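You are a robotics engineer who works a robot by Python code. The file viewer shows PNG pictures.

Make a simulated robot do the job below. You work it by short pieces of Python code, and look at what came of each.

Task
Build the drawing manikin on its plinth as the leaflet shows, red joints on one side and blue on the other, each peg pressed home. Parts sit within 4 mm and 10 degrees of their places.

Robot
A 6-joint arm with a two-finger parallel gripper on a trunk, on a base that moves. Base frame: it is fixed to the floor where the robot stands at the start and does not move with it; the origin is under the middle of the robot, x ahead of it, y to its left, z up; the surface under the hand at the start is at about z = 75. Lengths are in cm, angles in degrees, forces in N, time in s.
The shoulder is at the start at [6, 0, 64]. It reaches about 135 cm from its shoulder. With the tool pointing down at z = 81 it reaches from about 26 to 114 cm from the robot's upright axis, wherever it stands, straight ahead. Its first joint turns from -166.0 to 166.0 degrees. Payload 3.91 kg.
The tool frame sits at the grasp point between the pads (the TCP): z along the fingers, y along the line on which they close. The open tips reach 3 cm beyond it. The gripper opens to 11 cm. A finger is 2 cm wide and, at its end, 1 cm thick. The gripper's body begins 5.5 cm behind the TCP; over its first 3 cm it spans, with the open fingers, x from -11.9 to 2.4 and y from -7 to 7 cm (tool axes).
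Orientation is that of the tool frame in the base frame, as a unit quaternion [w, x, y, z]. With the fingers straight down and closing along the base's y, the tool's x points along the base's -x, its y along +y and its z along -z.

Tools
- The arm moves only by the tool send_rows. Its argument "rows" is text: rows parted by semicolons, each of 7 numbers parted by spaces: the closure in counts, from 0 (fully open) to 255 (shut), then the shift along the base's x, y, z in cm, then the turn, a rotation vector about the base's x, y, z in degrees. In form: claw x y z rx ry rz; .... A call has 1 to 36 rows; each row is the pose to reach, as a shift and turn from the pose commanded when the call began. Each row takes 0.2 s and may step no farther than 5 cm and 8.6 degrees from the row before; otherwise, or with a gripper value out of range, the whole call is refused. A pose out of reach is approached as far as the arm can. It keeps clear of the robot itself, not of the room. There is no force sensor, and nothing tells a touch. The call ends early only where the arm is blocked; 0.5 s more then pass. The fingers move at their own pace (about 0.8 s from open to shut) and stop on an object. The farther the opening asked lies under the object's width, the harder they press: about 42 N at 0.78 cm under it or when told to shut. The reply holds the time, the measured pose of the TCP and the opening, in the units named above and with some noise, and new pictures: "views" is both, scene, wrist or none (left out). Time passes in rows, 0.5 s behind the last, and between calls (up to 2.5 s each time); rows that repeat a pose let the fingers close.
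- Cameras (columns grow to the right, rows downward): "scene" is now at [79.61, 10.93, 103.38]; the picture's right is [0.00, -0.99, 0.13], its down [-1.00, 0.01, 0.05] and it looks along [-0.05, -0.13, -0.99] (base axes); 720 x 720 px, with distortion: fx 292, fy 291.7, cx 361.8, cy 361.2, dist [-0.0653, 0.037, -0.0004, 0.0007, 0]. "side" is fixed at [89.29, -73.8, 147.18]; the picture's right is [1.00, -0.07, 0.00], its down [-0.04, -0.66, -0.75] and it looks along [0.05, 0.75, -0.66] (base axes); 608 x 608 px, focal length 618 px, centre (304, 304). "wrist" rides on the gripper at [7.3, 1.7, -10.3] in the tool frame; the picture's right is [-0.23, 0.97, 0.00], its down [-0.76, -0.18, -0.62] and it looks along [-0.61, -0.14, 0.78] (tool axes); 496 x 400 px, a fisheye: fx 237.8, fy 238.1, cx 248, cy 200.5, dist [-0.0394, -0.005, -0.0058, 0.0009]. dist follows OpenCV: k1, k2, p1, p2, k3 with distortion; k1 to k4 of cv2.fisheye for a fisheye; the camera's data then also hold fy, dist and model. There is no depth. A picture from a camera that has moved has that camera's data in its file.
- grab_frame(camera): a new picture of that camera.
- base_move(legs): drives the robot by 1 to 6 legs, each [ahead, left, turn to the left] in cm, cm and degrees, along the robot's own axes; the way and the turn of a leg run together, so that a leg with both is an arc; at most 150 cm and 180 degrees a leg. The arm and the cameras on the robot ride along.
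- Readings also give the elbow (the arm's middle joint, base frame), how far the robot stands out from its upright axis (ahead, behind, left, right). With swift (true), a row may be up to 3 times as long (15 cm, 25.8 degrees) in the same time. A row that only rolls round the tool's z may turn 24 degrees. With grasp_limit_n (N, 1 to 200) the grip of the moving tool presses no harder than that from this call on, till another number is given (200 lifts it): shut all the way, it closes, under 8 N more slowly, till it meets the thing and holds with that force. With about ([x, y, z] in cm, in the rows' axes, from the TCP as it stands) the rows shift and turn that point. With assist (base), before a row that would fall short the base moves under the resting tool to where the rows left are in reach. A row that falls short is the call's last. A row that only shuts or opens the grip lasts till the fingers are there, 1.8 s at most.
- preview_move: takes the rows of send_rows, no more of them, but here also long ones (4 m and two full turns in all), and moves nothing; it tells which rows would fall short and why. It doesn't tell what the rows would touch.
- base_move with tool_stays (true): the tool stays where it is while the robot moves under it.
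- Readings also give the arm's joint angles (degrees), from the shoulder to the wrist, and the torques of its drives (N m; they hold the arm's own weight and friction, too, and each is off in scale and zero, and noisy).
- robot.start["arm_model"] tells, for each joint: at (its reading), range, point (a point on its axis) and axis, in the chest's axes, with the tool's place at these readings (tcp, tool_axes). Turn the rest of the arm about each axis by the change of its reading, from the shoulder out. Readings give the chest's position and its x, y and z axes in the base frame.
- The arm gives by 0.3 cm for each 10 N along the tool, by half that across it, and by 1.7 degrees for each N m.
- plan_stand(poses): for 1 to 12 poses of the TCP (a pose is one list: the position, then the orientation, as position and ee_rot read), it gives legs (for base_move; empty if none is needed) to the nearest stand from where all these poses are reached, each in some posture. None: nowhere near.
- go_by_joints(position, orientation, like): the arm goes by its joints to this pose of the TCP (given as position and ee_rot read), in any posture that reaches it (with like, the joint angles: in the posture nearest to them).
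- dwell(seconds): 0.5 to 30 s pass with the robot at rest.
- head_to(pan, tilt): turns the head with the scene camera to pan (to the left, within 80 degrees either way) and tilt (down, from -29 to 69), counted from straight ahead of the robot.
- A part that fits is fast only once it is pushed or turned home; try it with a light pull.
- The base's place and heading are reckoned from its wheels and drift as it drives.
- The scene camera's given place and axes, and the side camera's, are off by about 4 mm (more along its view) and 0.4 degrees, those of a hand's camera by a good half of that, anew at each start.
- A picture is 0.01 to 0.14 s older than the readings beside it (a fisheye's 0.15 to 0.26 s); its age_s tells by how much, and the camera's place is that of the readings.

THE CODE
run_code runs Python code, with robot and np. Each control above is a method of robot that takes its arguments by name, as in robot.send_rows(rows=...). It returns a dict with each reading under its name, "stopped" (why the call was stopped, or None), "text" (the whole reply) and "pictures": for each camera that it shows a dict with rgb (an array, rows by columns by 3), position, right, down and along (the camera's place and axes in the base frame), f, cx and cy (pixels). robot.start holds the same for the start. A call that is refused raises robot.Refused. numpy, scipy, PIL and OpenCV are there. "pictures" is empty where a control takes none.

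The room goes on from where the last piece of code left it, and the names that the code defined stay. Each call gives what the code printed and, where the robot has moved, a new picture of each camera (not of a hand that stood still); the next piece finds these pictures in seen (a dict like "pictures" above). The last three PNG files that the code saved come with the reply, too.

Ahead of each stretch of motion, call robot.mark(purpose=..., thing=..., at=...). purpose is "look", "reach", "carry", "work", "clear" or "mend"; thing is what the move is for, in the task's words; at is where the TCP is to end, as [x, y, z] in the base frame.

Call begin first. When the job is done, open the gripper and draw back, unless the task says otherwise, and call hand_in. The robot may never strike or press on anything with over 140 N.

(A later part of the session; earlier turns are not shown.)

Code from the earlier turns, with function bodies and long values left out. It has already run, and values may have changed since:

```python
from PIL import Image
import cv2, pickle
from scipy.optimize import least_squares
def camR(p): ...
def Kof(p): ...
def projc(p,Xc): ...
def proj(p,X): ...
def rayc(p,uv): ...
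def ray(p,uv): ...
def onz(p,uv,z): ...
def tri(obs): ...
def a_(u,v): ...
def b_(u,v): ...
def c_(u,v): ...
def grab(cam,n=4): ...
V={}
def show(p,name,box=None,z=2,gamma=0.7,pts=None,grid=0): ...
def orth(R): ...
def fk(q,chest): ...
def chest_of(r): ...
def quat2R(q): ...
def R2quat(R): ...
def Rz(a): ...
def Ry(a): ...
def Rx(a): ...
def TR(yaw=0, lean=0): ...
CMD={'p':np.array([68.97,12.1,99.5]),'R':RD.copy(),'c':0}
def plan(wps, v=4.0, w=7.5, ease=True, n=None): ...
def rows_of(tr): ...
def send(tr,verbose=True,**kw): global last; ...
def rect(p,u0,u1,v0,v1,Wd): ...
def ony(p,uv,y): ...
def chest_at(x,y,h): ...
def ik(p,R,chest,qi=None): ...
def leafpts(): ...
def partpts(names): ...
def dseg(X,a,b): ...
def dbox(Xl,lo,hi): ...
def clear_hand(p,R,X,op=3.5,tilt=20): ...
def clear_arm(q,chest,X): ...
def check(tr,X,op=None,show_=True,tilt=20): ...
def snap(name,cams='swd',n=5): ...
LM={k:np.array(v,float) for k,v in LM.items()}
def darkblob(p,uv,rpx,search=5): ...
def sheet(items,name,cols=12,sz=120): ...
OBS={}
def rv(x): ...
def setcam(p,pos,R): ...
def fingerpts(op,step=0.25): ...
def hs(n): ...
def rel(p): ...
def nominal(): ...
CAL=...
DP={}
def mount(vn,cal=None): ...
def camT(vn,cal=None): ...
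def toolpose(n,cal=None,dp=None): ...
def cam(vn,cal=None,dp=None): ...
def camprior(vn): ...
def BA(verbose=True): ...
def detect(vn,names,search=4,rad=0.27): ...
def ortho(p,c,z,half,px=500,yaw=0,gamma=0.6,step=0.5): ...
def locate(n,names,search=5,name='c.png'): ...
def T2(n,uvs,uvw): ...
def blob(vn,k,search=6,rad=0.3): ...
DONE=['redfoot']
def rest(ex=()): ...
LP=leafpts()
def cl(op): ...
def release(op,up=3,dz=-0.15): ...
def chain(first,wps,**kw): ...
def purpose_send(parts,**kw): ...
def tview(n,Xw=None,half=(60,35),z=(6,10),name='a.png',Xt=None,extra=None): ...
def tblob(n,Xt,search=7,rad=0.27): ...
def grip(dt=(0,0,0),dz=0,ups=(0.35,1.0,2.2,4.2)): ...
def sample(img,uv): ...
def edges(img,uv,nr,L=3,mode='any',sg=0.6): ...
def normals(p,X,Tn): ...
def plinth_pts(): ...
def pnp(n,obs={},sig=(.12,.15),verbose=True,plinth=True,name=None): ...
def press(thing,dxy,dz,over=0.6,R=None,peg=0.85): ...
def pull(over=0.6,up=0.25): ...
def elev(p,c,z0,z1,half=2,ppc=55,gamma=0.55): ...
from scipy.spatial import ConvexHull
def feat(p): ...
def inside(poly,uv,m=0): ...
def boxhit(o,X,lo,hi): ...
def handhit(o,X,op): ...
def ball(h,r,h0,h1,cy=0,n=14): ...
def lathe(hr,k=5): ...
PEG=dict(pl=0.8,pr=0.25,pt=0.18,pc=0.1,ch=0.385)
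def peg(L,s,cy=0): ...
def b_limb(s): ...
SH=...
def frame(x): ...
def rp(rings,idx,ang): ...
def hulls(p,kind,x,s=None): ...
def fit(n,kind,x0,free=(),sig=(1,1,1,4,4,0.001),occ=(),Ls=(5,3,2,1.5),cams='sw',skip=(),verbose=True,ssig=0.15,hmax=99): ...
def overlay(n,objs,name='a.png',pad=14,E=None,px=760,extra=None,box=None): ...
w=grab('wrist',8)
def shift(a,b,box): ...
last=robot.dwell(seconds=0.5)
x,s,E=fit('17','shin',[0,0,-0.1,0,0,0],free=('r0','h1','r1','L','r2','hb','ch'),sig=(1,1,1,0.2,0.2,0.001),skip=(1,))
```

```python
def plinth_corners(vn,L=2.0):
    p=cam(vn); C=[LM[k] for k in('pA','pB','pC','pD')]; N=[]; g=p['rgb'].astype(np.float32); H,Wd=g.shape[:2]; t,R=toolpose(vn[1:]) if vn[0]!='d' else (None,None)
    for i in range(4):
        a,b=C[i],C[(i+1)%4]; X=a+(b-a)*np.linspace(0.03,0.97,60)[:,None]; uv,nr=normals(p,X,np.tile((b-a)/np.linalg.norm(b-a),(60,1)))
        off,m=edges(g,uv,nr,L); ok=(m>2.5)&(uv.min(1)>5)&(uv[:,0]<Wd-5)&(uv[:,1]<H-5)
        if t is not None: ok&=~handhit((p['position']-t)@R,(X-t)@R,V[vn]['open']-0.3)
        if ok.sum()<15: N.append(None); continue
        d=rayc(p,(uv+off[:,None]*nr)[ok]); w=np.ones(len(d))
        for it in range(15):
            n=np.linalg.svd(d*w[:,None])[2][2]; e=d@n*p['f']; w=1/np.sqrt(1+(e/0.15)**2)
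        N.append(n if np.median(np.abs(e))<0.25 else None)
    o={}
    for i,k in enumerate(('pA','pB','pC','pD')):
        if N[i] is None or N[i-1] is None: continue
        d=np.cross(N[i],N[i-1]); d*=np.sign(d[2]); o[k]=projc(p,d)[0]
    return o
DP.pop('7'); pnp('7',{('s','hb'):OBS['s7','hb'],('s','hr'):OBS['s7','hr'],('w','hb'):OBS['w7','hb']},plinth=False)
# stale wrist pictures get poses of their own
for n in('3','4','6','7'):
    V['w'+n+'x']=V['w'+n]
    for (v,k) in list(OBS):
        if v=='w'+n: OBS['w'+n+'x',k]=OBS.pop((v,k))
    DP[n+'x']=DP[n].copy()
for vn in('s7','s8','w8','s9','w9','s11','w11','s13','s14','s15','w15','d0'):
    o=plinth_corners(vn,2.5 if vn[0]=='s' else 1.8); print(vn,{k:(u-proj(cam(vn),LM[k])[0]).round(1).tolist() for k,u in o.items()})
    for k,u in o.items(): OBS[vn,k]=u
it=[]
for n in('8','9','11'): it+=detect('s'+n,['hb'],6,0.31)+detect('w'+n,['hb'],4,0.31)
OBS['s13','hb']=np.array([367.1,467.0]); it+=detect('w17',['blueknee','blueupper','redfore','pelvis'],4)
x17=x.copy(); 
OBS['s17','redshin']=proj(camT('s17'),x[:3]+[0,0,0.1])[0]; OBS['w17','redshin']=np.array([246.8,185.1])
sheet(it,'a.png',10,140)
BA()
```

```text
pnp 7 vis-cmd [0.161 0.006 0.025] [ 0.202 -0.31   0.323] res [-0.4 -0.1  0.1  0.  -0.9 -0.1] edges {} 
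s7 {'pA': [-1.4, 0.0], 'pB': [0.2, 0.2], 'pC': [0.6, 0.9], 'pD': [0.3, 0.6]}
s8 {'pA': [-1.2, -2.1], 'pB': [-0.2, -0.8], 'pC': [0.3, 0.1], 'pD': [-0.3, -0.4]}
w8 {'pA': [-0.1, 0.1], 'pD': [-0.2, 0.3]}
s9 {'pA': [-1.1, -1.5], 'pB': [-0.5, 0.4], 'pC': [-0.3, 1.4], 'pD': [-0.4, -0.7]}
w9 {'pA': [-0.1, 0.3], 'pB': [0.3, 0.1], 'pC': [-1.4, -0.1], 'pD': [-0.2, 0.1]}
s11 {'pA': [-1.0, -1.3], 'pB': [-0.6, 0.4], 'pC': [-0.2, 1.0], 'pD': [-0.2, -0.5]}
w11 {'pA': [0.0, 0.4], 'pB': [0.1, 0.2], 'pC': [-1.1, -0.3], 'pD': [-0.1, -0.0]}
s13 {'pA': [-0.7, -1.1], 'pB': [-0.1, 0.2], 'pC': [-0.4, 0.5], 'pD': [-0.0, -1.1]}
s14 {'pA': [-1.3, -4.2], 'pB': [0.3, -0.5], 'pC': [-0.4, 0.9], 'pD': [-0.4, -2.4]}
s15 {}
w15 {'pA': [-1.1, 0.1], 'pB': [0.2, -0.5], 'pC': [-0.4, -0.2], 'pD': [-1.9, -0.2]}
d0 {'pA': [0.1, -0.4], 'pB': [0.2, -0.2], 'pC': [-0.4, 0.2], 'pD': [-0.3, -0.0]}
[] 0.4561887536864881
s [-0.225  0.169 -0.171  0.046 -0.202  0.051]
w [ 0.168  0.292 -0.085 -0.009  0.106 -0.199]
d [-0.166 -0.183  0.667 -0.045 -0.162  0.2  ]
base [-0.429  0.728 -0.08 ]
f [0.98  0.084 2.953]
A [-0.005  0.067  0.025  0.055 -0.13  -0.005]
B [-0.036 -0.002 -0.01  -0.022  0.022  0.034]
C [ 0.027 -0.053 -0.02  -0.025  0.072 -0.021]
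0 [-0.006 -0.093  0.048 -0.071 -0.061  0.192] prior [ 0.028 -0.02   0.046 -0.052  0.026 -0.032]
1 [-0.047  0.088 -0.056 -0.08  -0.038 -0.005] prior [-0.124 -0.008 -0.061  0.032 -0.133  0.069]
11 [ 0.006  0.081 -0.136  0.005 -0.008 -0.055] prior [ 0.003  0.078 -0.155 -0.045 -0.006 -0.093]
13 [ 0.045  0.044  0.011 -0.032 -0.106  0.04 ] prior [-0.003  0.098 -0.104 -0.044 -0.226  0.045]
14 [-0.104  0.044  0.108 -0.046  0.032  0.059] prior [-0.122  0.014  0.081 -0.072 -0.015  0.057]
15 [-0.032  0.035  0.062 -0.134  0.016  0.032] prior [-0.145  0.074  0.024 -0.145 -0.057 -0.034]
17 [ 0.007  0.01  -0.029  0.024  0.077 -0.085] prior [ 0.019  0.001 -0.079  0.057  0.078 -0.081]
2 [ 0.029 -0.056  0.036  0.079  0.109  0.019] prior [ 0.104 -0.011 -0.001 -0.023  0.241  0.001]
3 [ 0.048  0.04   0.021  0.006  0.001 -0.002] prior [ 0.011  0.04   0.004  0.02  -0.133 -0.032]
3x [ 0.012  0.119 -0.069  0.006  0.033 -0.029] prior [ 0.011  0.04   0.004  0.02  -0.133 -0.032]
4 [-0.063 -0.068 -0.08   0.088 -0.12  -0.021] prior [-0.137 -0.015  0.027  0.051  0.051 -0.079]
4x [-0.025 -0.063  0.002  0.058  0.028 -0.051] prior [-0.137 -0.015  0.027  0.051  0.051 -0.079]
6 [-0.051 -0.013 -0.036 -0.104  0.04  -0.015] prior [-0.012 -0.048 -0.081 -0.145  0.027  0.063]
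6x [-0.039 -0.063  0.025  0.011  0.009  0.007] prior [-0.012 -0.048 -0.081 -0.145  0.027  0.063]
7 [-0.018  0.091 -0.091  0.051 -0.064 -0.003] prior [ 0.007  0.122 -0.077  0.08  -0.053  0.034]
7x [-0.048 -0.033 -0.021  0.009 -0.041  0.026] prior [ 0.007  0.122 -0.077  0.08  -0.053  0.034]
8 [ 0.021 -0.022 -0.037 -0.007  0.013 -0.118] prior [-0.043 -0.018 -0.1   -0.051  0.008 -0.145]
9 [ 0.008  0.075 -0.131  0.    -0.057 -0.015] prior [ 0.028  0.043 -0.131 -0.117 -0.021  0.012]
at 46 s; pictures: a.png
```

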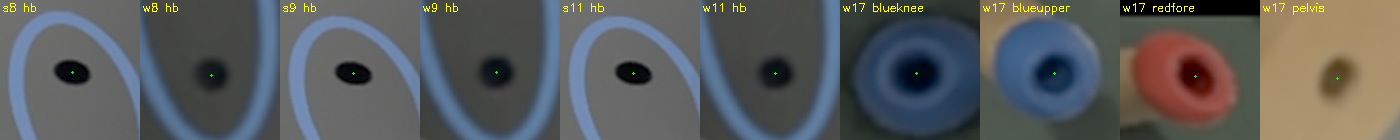

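```python
for k in('hr','hb','pA','pB','pC','pD','trf','redfoot','redshin'): print(k,LM[k])
x,s,E=fit('17','shin',x17,free=('r0','h1','r1','L','r2','hb','ch'),sig=(1,1,1,0.2,0.2,0.001),skip=(1,)); x17=x
SH['shin'][1].update({k:v for k,v in s.items() if k!='ch'})
def dp0(n): return (np.zeros(6)+2*camprior('w'+n)+camprior('s'+n))/4
def settle(tr,last_=0.06):
    p,R,c=tr[-1]; d=p-tr[-2][0]; d/=max(np.linalg.norm(d),1e-6); return tr[:-1]+[(p-d*last_,R,c),(p,R,c)]
DP['17']=DP.get('17'); t,R=toolpose('17'); top=t+R@x[:3]; print('top',top,'bottom z',top[2]-s['L'])
AX={'r':LM['hr'][:2].copy(),'b':LM['hb'][:2].copy()}
g,up=grip((0,x[1],0),ups=(0.35,1.0,2.2,4.0))
R=TR(-42,0); hT=np.array([x[0],0,x[2]+s['L']]); p=np.r_[AX['r'],79.13+0.8+1.0]-R@hT-[0.12,-0.05,0.1]
tr=settle(chain(up,[((79.5,-9,89.3),None),(p+[-0.8,2.8,1.8],R),(p,R,None,1.8)]))
check(tr,LP); check(tr,rest(['redshin'])); print(p)
r=purpose_send([(('reach','red shin'),g),(('carry','red shin'),tr)]); snap('18'); DP['18']=dp0('18')
xh,s2,E=fit('18','shin',[x[0],0,x[2],0,0,0],free=('pl','pr','pt','pc'))
overlay('18',[('shin',xh,s2)],pad=40)
```

```text
hr [ 87.38  -33.399  76.948]
hb [ 86.807 -29.65   76.937]
pA [ 90.517 -25.005  76.952]
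pB [ 92.296 -36.783  76.94 ]
pC [ 82.48  -38.258  76.946]
pD [ 80.702 -26.448  76.932]
trf [70.177 12.629 76.362]
redfoot [70.202 12.625 78.397]
redshin [76.757  0.967 82.695]
shin 17 [-0.016  0.067 -0.096  0.104  0.079  0.   ] sd [0.01 0.   0.01 0.06 0.12] {'r0': 0.789, 'h1': 2.142, 'r1': 0.994, 'L': 6.269, 'r2': 0.63, 'hb': 5.382, 'ch': 0.396} [('sp0', 68, 0.11), ('sc0', 35, 0.1), ('sc1', 13, 0.09), ('sc2', 12, 0.18), ('wp0', 93, 0.25), ('wc2', 10, 0.52)]
top [76.743  0.979 82.786] bottom z 76.51752618505057
rows 17 {'fore': 6.5, 'wrist': 9.2, 'body': 10.0, 'neck': 10.9, 'wcam': 8.1, 'scam': 20.7, 'brk': 13.7, 'fing': 14.7} q end [  6.   5.   0. 106.  -0.  69.  37.] j6 max 71.0 j7 37.0 71.0
rows 17 {'fore': 21.1, 'wrist': 16.8, 'body': 5.6, 'neck': 9.7, 'wcam': 10.1, 'scam': 3.8, 'brk': 11.1, 'fing': 3.3} q end [  6.   5.   0. 106.  -0.  69.  37.] j6 max 71.0 j7 37.0 71.0
[ 87.248 -33.338  87.003]
t 47.8 pos [76.84, 1.08, 82.53] err [ 0.119 -0.003  0.05 ] rot err [-0.148 -0.066  0.057] open 1.74 tq [-0.86, -24.49, -0.1, -19.44, -0.14, -0.21, 0.33] stopped None
t 52.2 pos [87.25, -33.28, 86.97] err [ 0.002  0.058 -0.033] rot err [-0.041 -0.107  0.057] open 0.03 tq [-1.25, -27.96, -0.19, -20.12, -0.17, -0.22, 0.42] stopped None
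shin 18 [-0.117  0.46  -0.272  4.141 -0.54  -0.   ] sd [0.1  0.24 0.04 2.2  0.96] {'pl': 0.797, 'pr': 0.25, 'pt': 0.372, 'pc': 0.1} [('sp0', 2, 1.6), ('sp1', 10, 0.32), ('sc2', 3, 0.15), ('wp1', 12, 0.23), ('wc2', 7, 0.37)]
at 52 s; pictures: scene, wrist, side, a.png
```

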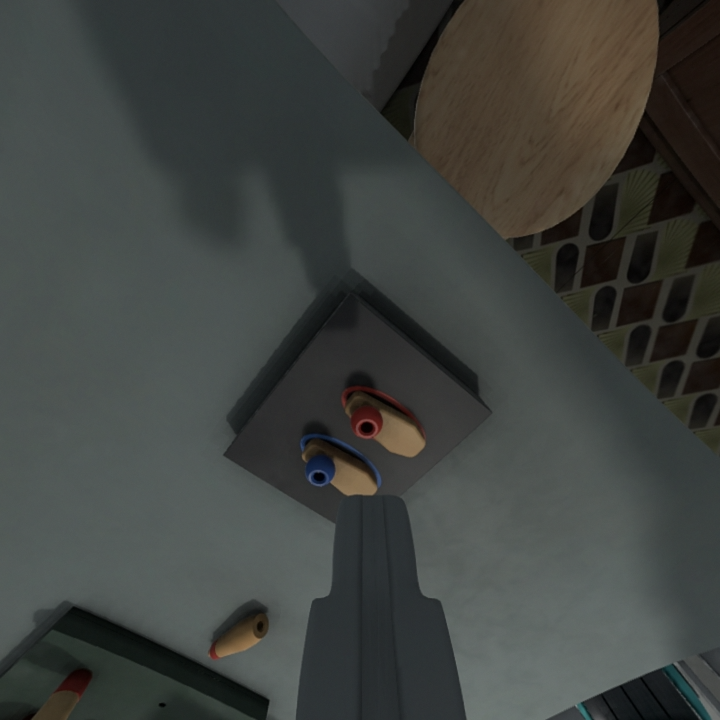

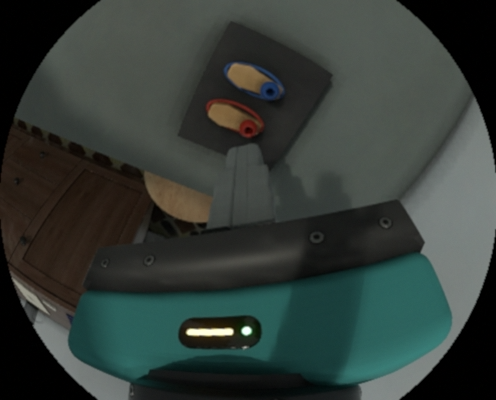

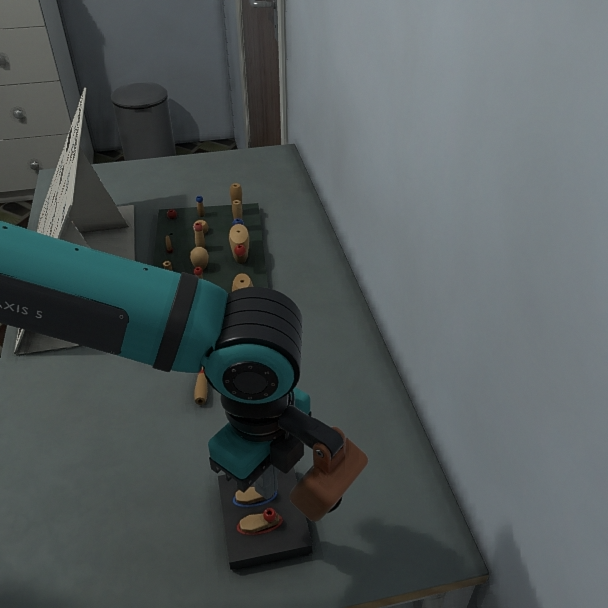

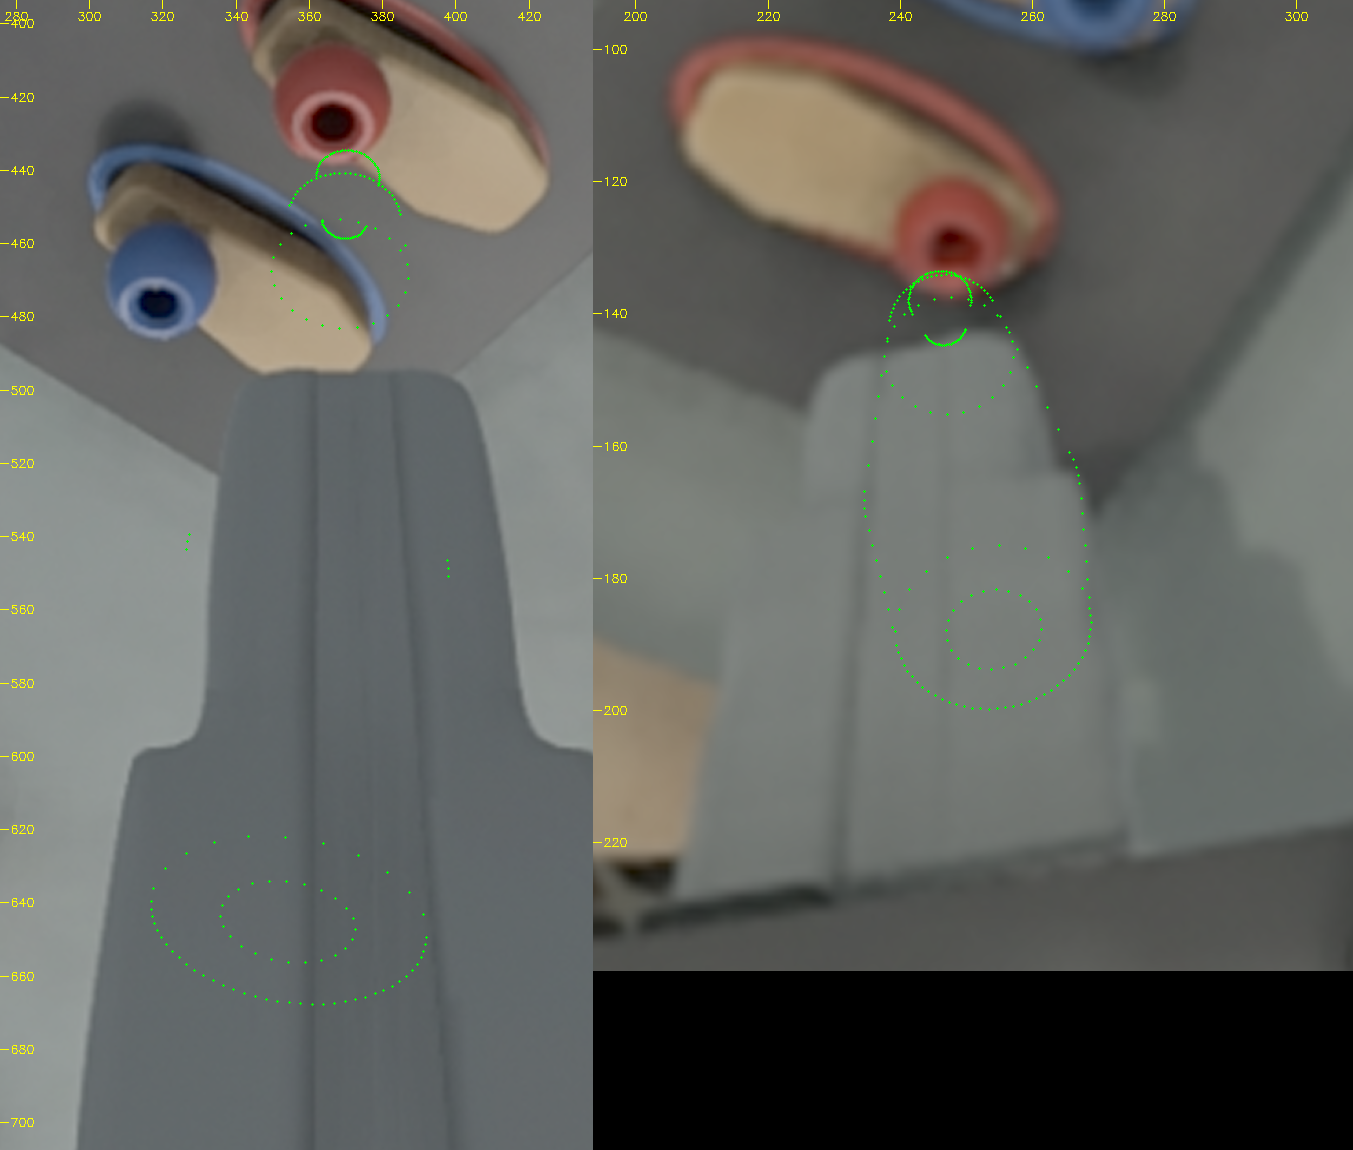

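```python
t,R=pnp('18',{}); 
show(V['s18'],'a.png',(190,595,290,675),12,0.55,grid=10)
show(V['d18'],'b.png',(170,350,240,420),12,0.55,grid=10)
a=onz(cam('s18'),(261,626),76.0)[0]; b=onz(cam('s18'),(213,654),75.65)[0]; print(a,b,np.linalg.norm(a-b))
print(tri([(cam('s18'),(366.5,427)),(cam('w18'),(248,130))]),tri([(cam('s18'),(318.5,476.3)),(cam('w18'),(269.7,91.5))]))
```

```text
pnp 18 vis-cmd [-0.003 -0.203  0.016] [ 0.26  -0.132  0.059] res [] edges {'s': 39, 'w': 70} 0.13
[ 77.204 -12.43   76.   ] [77.119 -5.606 75.65 ] 6.833225217389158
(array([ 87.4  , -33.462,  78.9  ]), [0.3, 0.2]) (array([ 86.84 , -29.695,  78.96 ]), [0.1, 0.1])
at 52 s; pictures: a.png, b.png
```

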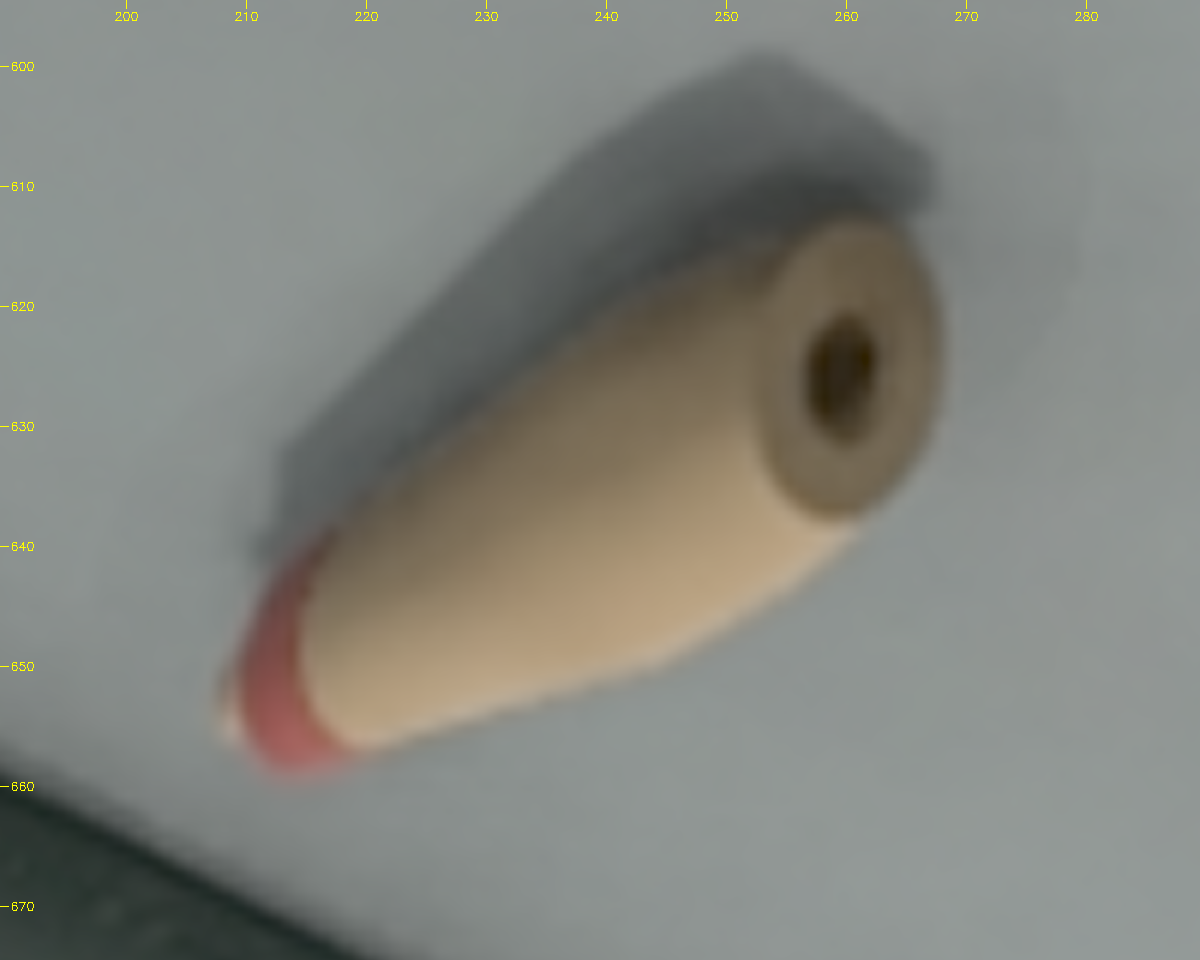

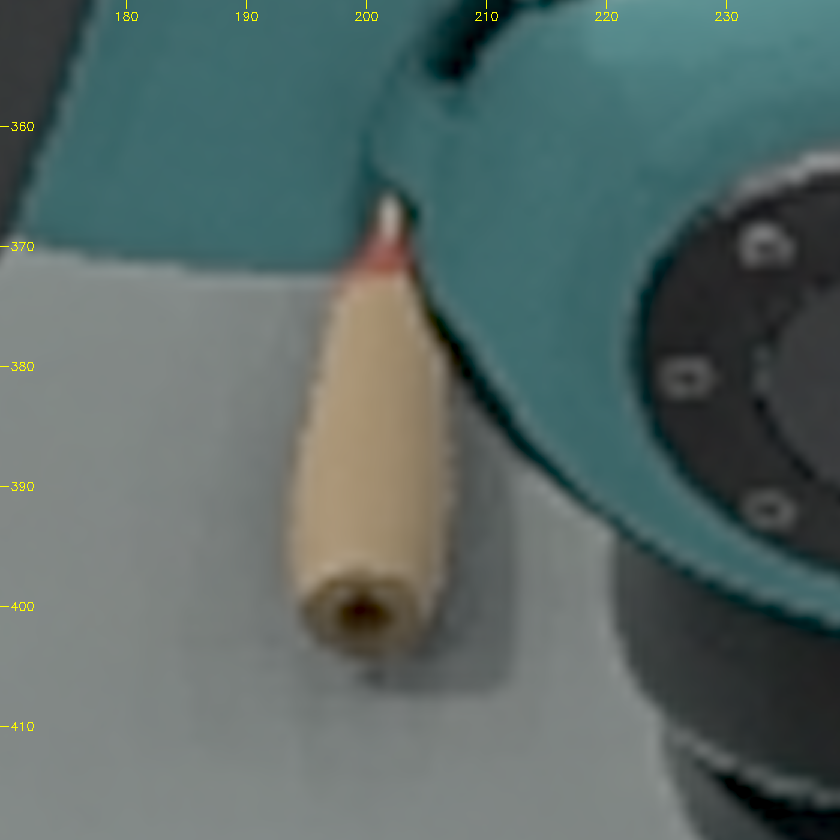

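```python
top,e=tri([(cam('s18'),(260,625)),(cam('d18'),(199.7,400.3))]); print(top,e)
bot=onz(cam('d18'),(201.7,369.5),75.6)[0]; print(bot)
ax=np.array([0.0,1,-0.085]); c0=np.array([77.2,-12.35,76.1])+ax*2.15
R=TR(90,40); p=c0-R@[0.4,0,2.3]+[0,0,1.8]-[0.05,-0.08,0.1]; print(p)
tr=settle(plan([((81,-21,87.5),TR(30,15),cl(3.0)),(p+[0.3,-1.2,3.5],TR(84,37),cl(3.6)),(p,R,None,1.8)]))
PL=np.array([LM['pC']+(LM['pB']-LM['pC'])*a+(LM['pD']-LM['pC'])*b for a in np.linspace(0,1,11) for b in np.linspace(0,1,13)]+[np.r_[AX[k],79.1] for k in 'rb'])
DONE.append('redshin'); check(tr,LP); check(tr,rest()); check(tr+[(p-[0,0,1.8],R,cl(3.6))],PL)
print(robot.preview_move(rows=rows_of(tr))['text'])
r=purpose_send([(('mend','red shin'),tr)]); snap('19'); DP['19']=dp0('19')
```

```text
[ 77.545 -12.857  76.19 ] [0.6, 0.3]
[77.372 -6.164 75.6  ]
[ 77.15  -11.292  79.636]
rows 22 {'fore': 23.3, 'wrist': 23.3, 'body': 19.3, 'neck': 23.4, 'wcam': 25.1, 'scam': 16.4, 'brk': 19.2, 'fing': 21.0} q end [  -3.    1.    0.  125.   47.   62. -113.] j6 max 68.0 j7 -113.0 33.0
rows 22 {'fore': 26.8, 'wrist': 23.0, 'body': 13.3, 'neck': 17.5, 'wcam': 19.8, 'scam': 8.5, 'brk': 16.7, 'fing': 9.0} q end [  -3.    1.    0.  125.   47.   62. -113.] j6 max 68.0 j7 -113.0 33.0
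rows 23 {'fore': 17.9, 'wrist': 11.5, 'body': 9.3, 'neck': 9.4, 'wcam': 4.3, 'scam': 12.9, 'brk': 12.5, 'fing': 5.0} q end [  -3.    2.    0.  126.   48.   60. -114.] j6 max 68.0 j7 -114.0 33.0
every row is in reach
t 57.0 pos [77.25, -11.28, 79.79] err [0.1   0.012 0.154] rot err [0.022 0.014 0.436] open 3.61 tq [-1.39, -20.78, -0.02, -18.46, 0.65, 0.46, 0.33] stopped None
at 57 s; pictures: scene, wrist, side
```

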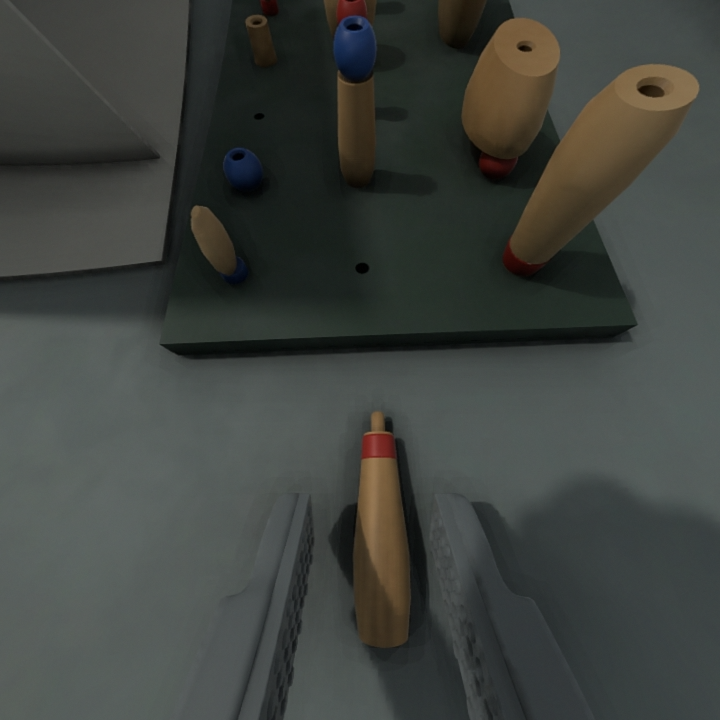

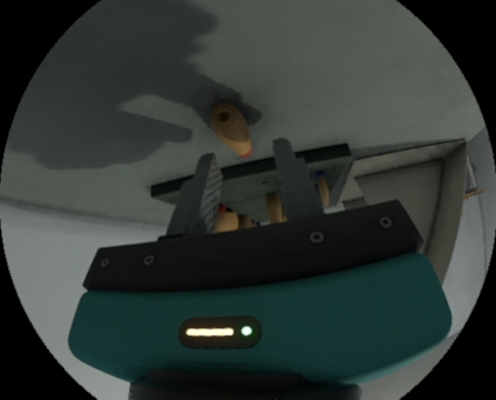

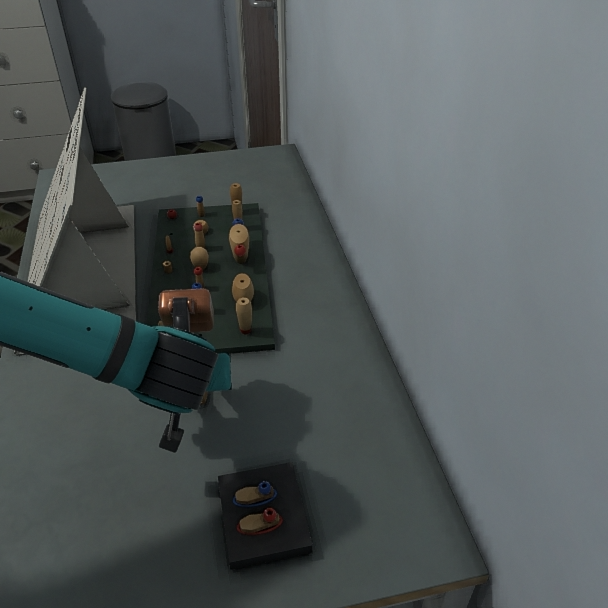

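```python
LM['trs']=np.r_[LM['redshin'][:2],76.36]
it=detect('s19',['trf','trs'],7,0.31)+detect('s19',['redthigh','pelvis','blueupper','blueknee','neck'],7)+detect('s18',['trs'],9,0.31)+detect('d19',['trf'],2,0.31)
OBS.pop(('d19','trf'),None)
for vn in('s18','w18'):
    for k,u in plinth_corners(vn,2.5 if vn[0]=='s' else 1.8).items(): OBS[vn,k]=u
OBS['s19','trayFR']=np.array([161.,344.3])
sheet(it,'b.png',10,140)
BA(False); print({k:CAL[k] for k in 'swC'},DP['19'],dp0('19'),DP['18'],dp0('18'),LM['trs'],LM['redshin'])
def fit(n,kind,x0,free=(),sig=(1,1,1,4,4,0.001),occ=(),Ls=(5,3,2,1.5),cams='sw',skip=(),verbose=True,ssig=0.15,hmax=99,xp=None,wz=1.0):
    b,s0=SH[kind]; s={**PEG,**s0}; x=np.array(x0,float); xp=x.copy() if xp is None else np.array(xp,float); sp=np.array([s[k] for k in free]); op=V['s'+n]['open']
    for L in Ls:
        E=[]; pcs,cir=b(s); t,R=frame(x)
        for c in cams:
            p=camT(c+n); F=feat(V[c+n]); H=hulls(p,kind,x,s); OC=[h[0] for k,xx in occ for h in hulls(p,k,xx)]; cand=[]; cl_=(p['position']-t)@R
            for j,(uv,idx,ang) in enumerate(H):
                if j in skip: continue
                # fill long straight stretches with points between their ends
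                A=rp(pcs[j],idx,ang); rows=[]
                for i in range(len(uv)):
                    i2=(i+1)%len(uv); dd=np.linalg.norm(uv[i2]-uv[i]); k=max(1,int(dd/3))
                    rows+=[(i,i2,a) for a in np.arange(k)/k]
                i1,i2,al=[np.array(z) for z in zip(*rows)]; Xl=A[i1]*(1-al[:,None])+A[i2]*al[:,None]; u=proj(p,Xl@R.T+t)
                tg=np.roll(u,-1,0)-np.roll(u,1,0); w=np.linalg.norm(tg,axis=1)/2; tg/=2*w[:,None]+1e-9; ok=np.ones(len(u),bool)
                for jj,hh in enumerate(H):
                    if jj!=j: ok&=~inside(hh[0],u,-1.2)
                cand.append((('p',j),Xl,np.c_[idx[i1],idx[i2]],np.c_[ang[i1],ang[i2],al],u,np.c_[tg[:,1],-tg[:,0]],np.clip(w,0.2,3),ok))
            for j,(ring,vis,cs) in enumerate(cir):
                if c not in cs or (vis=='all' and cl_[2]>ring[2]-1): continue
                if vis=='near' and ring[2]<0.5 and cl_[2]>-1: continue
                ang=np.arange(36)*np.pi/18; idx=np.zeros(36,int); Xl=rp([ring],idx,ang); Tn=(rp([ring],idx,ang+0.01)-Xl)*100; uv,nr=normals(p,Xl@R.T+t,Tn@R.T); dv=cl_[:2]-ring[:2]
                ok=np.ones(36,bool) if vis=='all' else ((np.c_[np.cos(ang),np.sin(ang)]@(dv/np.linalg.norm(dv)))>0.35)
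                if ring[2]>0.5 and vis!='all':
                    top=[r_ for pc in pcs for r_ in pc if r_[2]<ring[2]-1]
                    if top: ii,aa=[a.ravel() for a in np.meshgrid(np.arange(len(top)),np.arange(36)*np.pi/18)]; u2=proj(p,rp(top,ii,aa)@R.T+t); ok&=~inside(u2[ConvexHull(u2).vertices],uv,-1)
                cand.append((('c',j),Xl,np.c_[idx,idx],np.c_[ang,ang,0*ang],uv,nr,np.clip(np.linalg.norm(np.roll(uv,-1,0)-uv,axis=1),0.2,3),ok))
            for key,Xl,idx,ang,uv,nr,w,ok in cand:
                ok=ok&~handhit(p['position'],Xl@R.T+t,op)&(uv.min(1)>6)&(uv[:,0]<F.shape[1]-6)&(uv[:,1]<F.shape[0]-6)&(Xl[:,2]<hmax)
                for h in OC: ok&=~inside(h,uv,-2)
                if not ok.any(): continue
                off,m=edges(F,uv[ok],nr[ok],max(L*(1 if c=='s' else 0.65),1.2),sg=0.7 if c=='s' else 0.9); g=m>1.5
                if g.any(): E.append((c,p,key,idx[ok][g],ang[ok][g],(uv[ok]+off[:,None]*nr[ok])[g],nr[ok][g],np.sqrt(w[ok][g]/3*np.clip(m[g]/8,0.1,1))*(wz if c=='w' else 1)))
        def f(z,det=False):
            ss={**s,**dict(zip(free,z[6:]))}; pcs,cir=b(ss); t,R=frame(z); o=[]
            for c,p,(ty,j),idx,ang,m,nr,w in E:
                rg=pcs[j] if ty=='p' else [cir[j][0]]; Xl=rp(rg,idx[:,0],ang[:,0])*(1-ang[:,2:])+rp(rg,idx[:,1],ang[:,1])*ang[:,2:]
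                e=((proj(p,Xl@R.T+t)-m)*nr).sum(1); o.append(e if det else e*w/0.4)
            return o if det else np.concatenate(o+[(z[:6]-xp)/sig,(z[6:]-sp)/ssig])
        so=least_squares(f,np.r_[x,[s[k] for k in free]],loss='cauchy',f_scale=max(1,L/2)); x=so.x[:6]; s.update(zip(free,so.x[6:]))
    sd=np.sqrt(np.diag(np.linalg.pinv(so.jac.T@so.jac)))
    if verbose: print(kind,n,x,'sd',sd[:5].round(2),{k:round(float(s[k]),3) for k in free},' '.join('%s%s%d:%d/%.2f'%(c,ty,j,len(e),np.median(np.abs(e))) for (c,_,(ty,j),*_),e in zip(E,f(so.x,True))))
    return x,{k:s[k] for k in free},E
t,R=toolpose('19'); tp=(top-t)@R; print(tp)
x,s,E=fit('19','shin',[*tp,0,-45,0],Ls=(9,5,3,2,1.5),free=('pl','pr','pt','pc','L','hb','h1','r1','r2','r0'),ssig=0.1)
overlay('19',[('shin',x,s)],pad=25); x19=x
tt,RR=frame(x); print('top',t+R@tt,'axis',R@RR[:,2],'widest',t+R@(tt+RR[:,2]*s['h1']))
```

```text
{'s': array([-0.211,  0.192, -0.182,  0.139, -0.252,  0.066]), 'w': array([ 0.157,  0.251, -0.088, -0.171,  0.14 , -0.148]), 'C': array([ 0.027, -0.059, -0.014, -0.042,  0.041, -0.034])} [-0.013 -0.046 -0.048  0.127  0.078  0.031] [-0.039 -0.018 -0.086 -0.011  0.041 -0.022] [-0.06  -0.138  0.037 -0.053 -0.069  0.074] [-0.173 -0.093 -0.027 -0.054  0.042  0.023] [76.793  0.968 76.356] [76.749  0.972 82.704]
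[ 3.462 -0.302  1.726]
shin 19 [  3.557  -0.36    1.711  -0.467 -45.407  -0.   ] sd [0.01 0.   0.01 0.06 0.31] {'pl': 0.993, 'pr': 0.288, 'pt': 0.195, 'pc': 0.221, 'L': 6.279, 'hb': 5.402, 'h1': 1.87, 'r1': 1.014, 'r2': 0.605, 'r0': 0.799} sp0:185/0.20 sp1:46/0.10 sc2:14/0.11 wp0:93/0.32 wc2:6/0.77
top [ 77.604 -12.939  76.139] axis [-0.016  0.997 -0.077] widest [ 77.575 -11.074  75.994]
at 57 s; pictures: b.png, a.png
```

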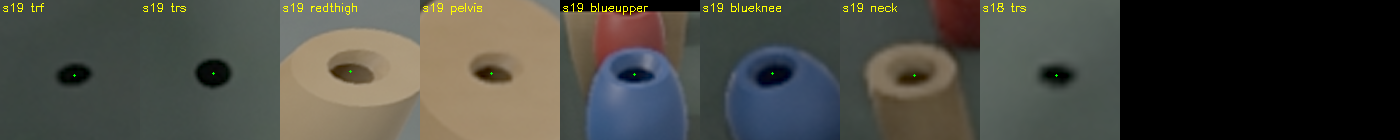

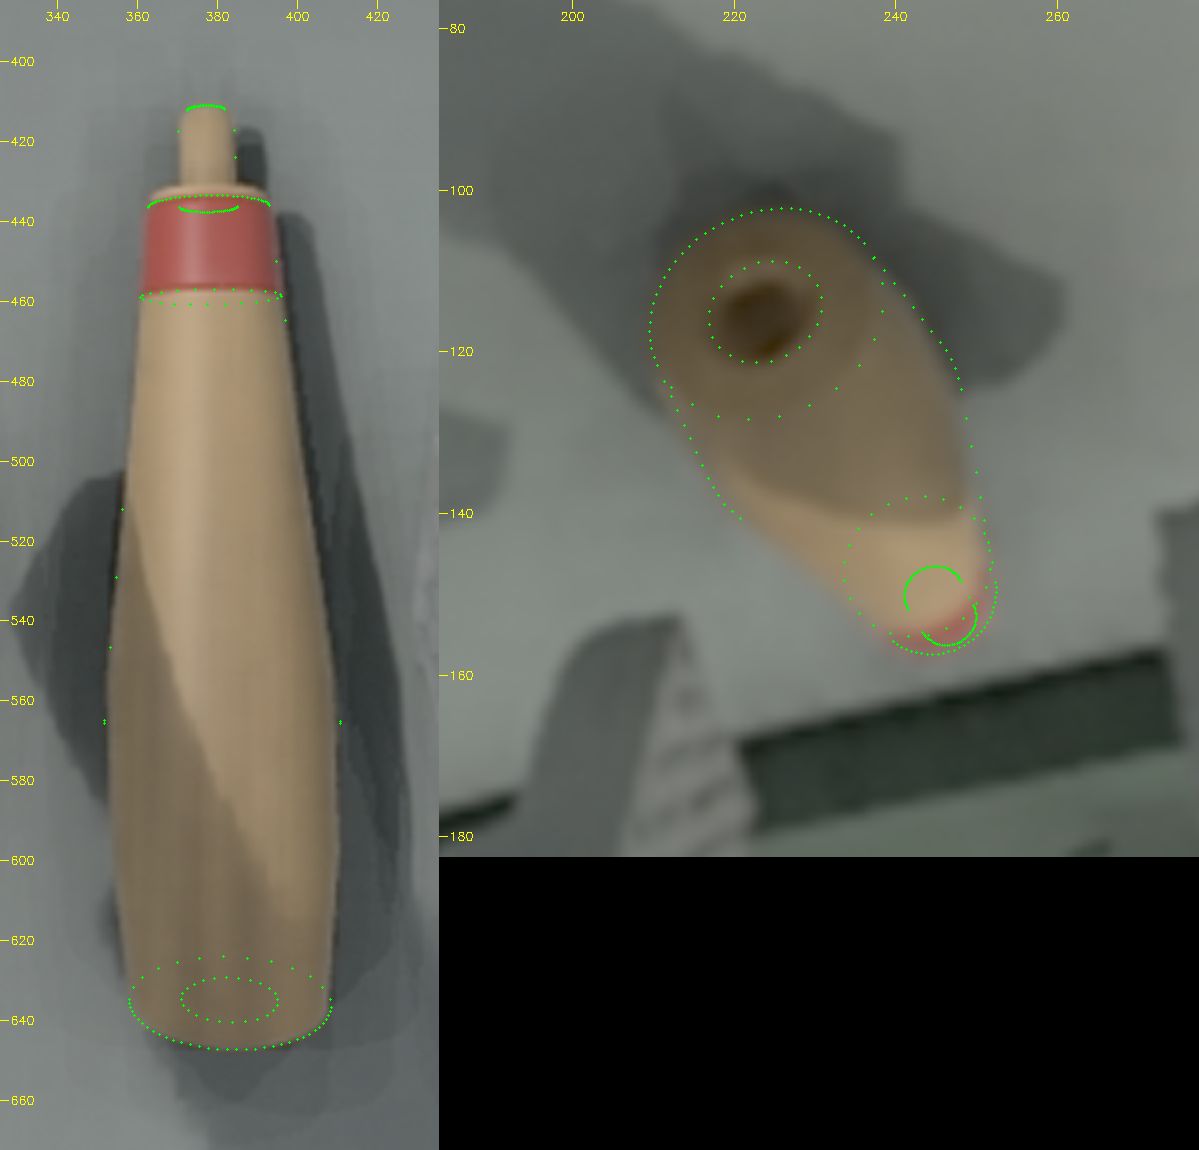

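```python
PEG.update(pl=0.88,pr=0.28,pt=0.19,pc=0.2); SH['shin'][1].update(r0=0.795,h1=2.0,r1=1.0,L=6.28,r2=0.61,hb=5.39,pl=0.99)
t,R=toolpose('19'); tt,RR=frame(x19); wid=t+R@(tt+RR[:,2]*2.0); des=wid-R@[0.45,0,2.4]; d=des-t; print(d)
p0=CMD['p']; Rc=Rz(0.4)@CMD['R']
tr=[(p0+d*[0.7,0.7,0.35],Rc,cl(3.4)),(p0+d*[1,1,0.75],Rc,cl(3.1)),(p0+d*[1,1,0.96],Rc,cl(2.8)),(p0+d,Rc,cl(2.6))]+[(p0+d,Rc,255)]*4
r=purpose_send([(('mend','red shin'),tr)],grasp_limit_n=20); snap('20'); DP['20']=dp0('20')
x0=np.r_[np.array([0.45,0,2.4])-RR[:,2]*2.0,0,-45.4,0]
x20,s,E=fit('20','shin',x0); overlay('20',[('shin',x20)],pad=25)
```

```text
[ 0.349 -0.822 -1.633]
t 59.9 pos [77.5, -12.14, 78.04] err [ 0.001 -0.026  0.036] rot err [ 0.126 -0.09   0.085] open 1.73 tq [-0.78, -21.53, 0.19, -17.99, 0.7, 0.39, 0.38] stopped None
shin 20 [  1.802  -0.033   0.967  -0.697 -45.276   0.   ] sd [0.01 0.   0.01 0.06 0.19] {} sp0:147/0.24 sp1:44/0.15 sc2:13/0.18 wp0:54/0.47 wc2:1/0.35
at 60 s; pictures: scene, wrist, side, a.png
```

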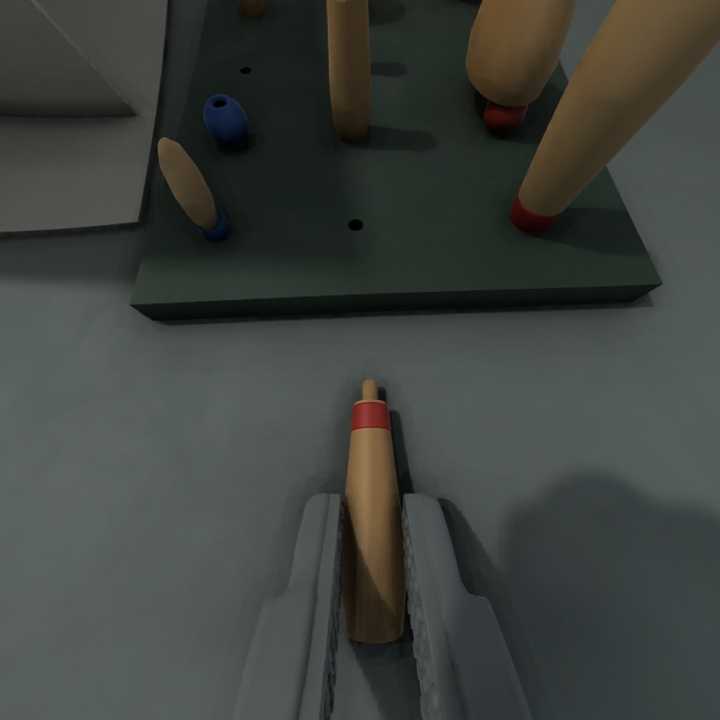

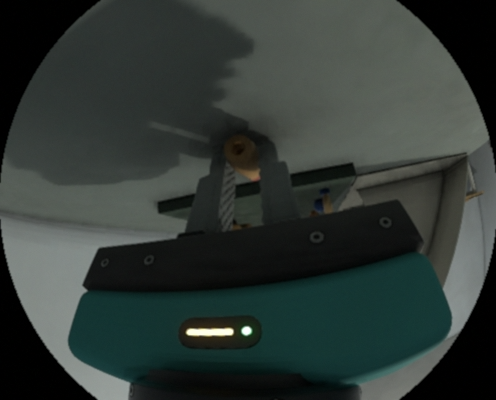

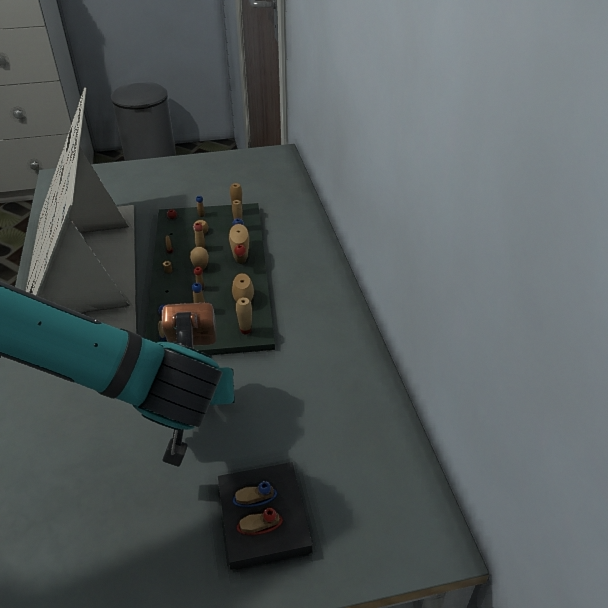

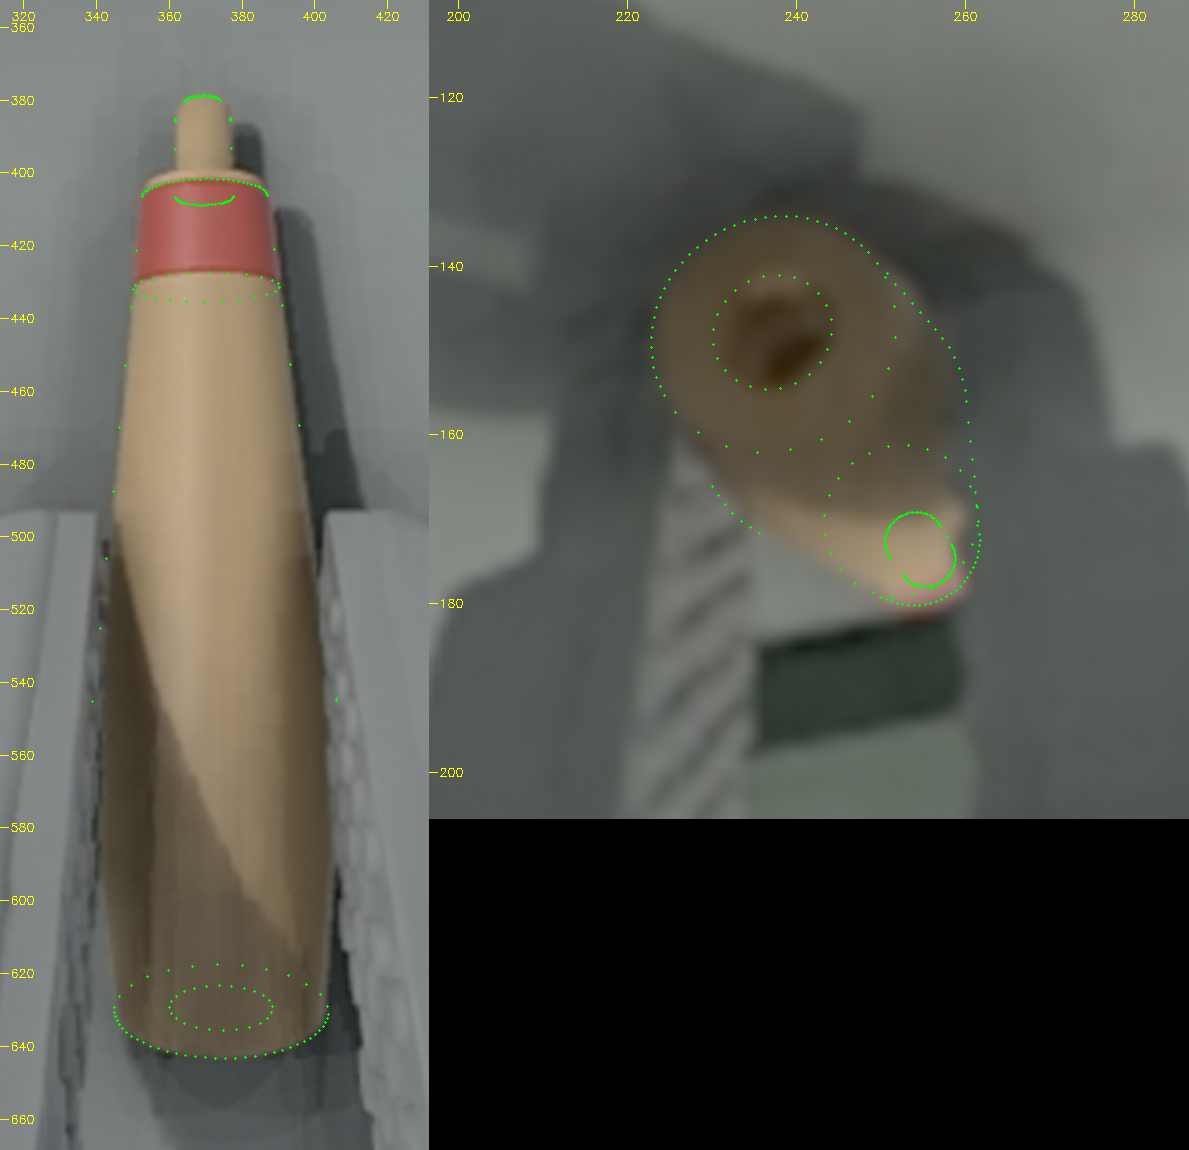

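```python
p0=CMD['p']; Rc=CMD['R']
r=purpose_send([(('mend','red shin'),[(p0+[0,0,z],Rc,255) for z in(0.5,1.5,2.6,3.0)])]); snap('21'); DP['21']=dp0('21')
x21,s,E=fit('21','shin',x20); overlay('21',[('shin',x21)],pad=25)
```

```text
t 61.1 pos [77.52, -12.16, 80.99] err [ 0.021 -0.046 -0.014] rot err [ 0.126 -0.09   0.085] open 1.73 tq [-0.72, -20.07, -0.07, -18.85, 0.81, 0.42, 0.37] stopped None
shin 21 [  1.757  -0.012   0.947  -0.504 -44.123   0.   ] sd [0.01 0.01 0.01 0.07 0.21] {} sp0:146/0.42 sp1:45/0.65 sc2:13/0.28 wp0:54/0.37 wc2:3/0.28
at 61 s; pictures: scene, wrist, side, a.png
```

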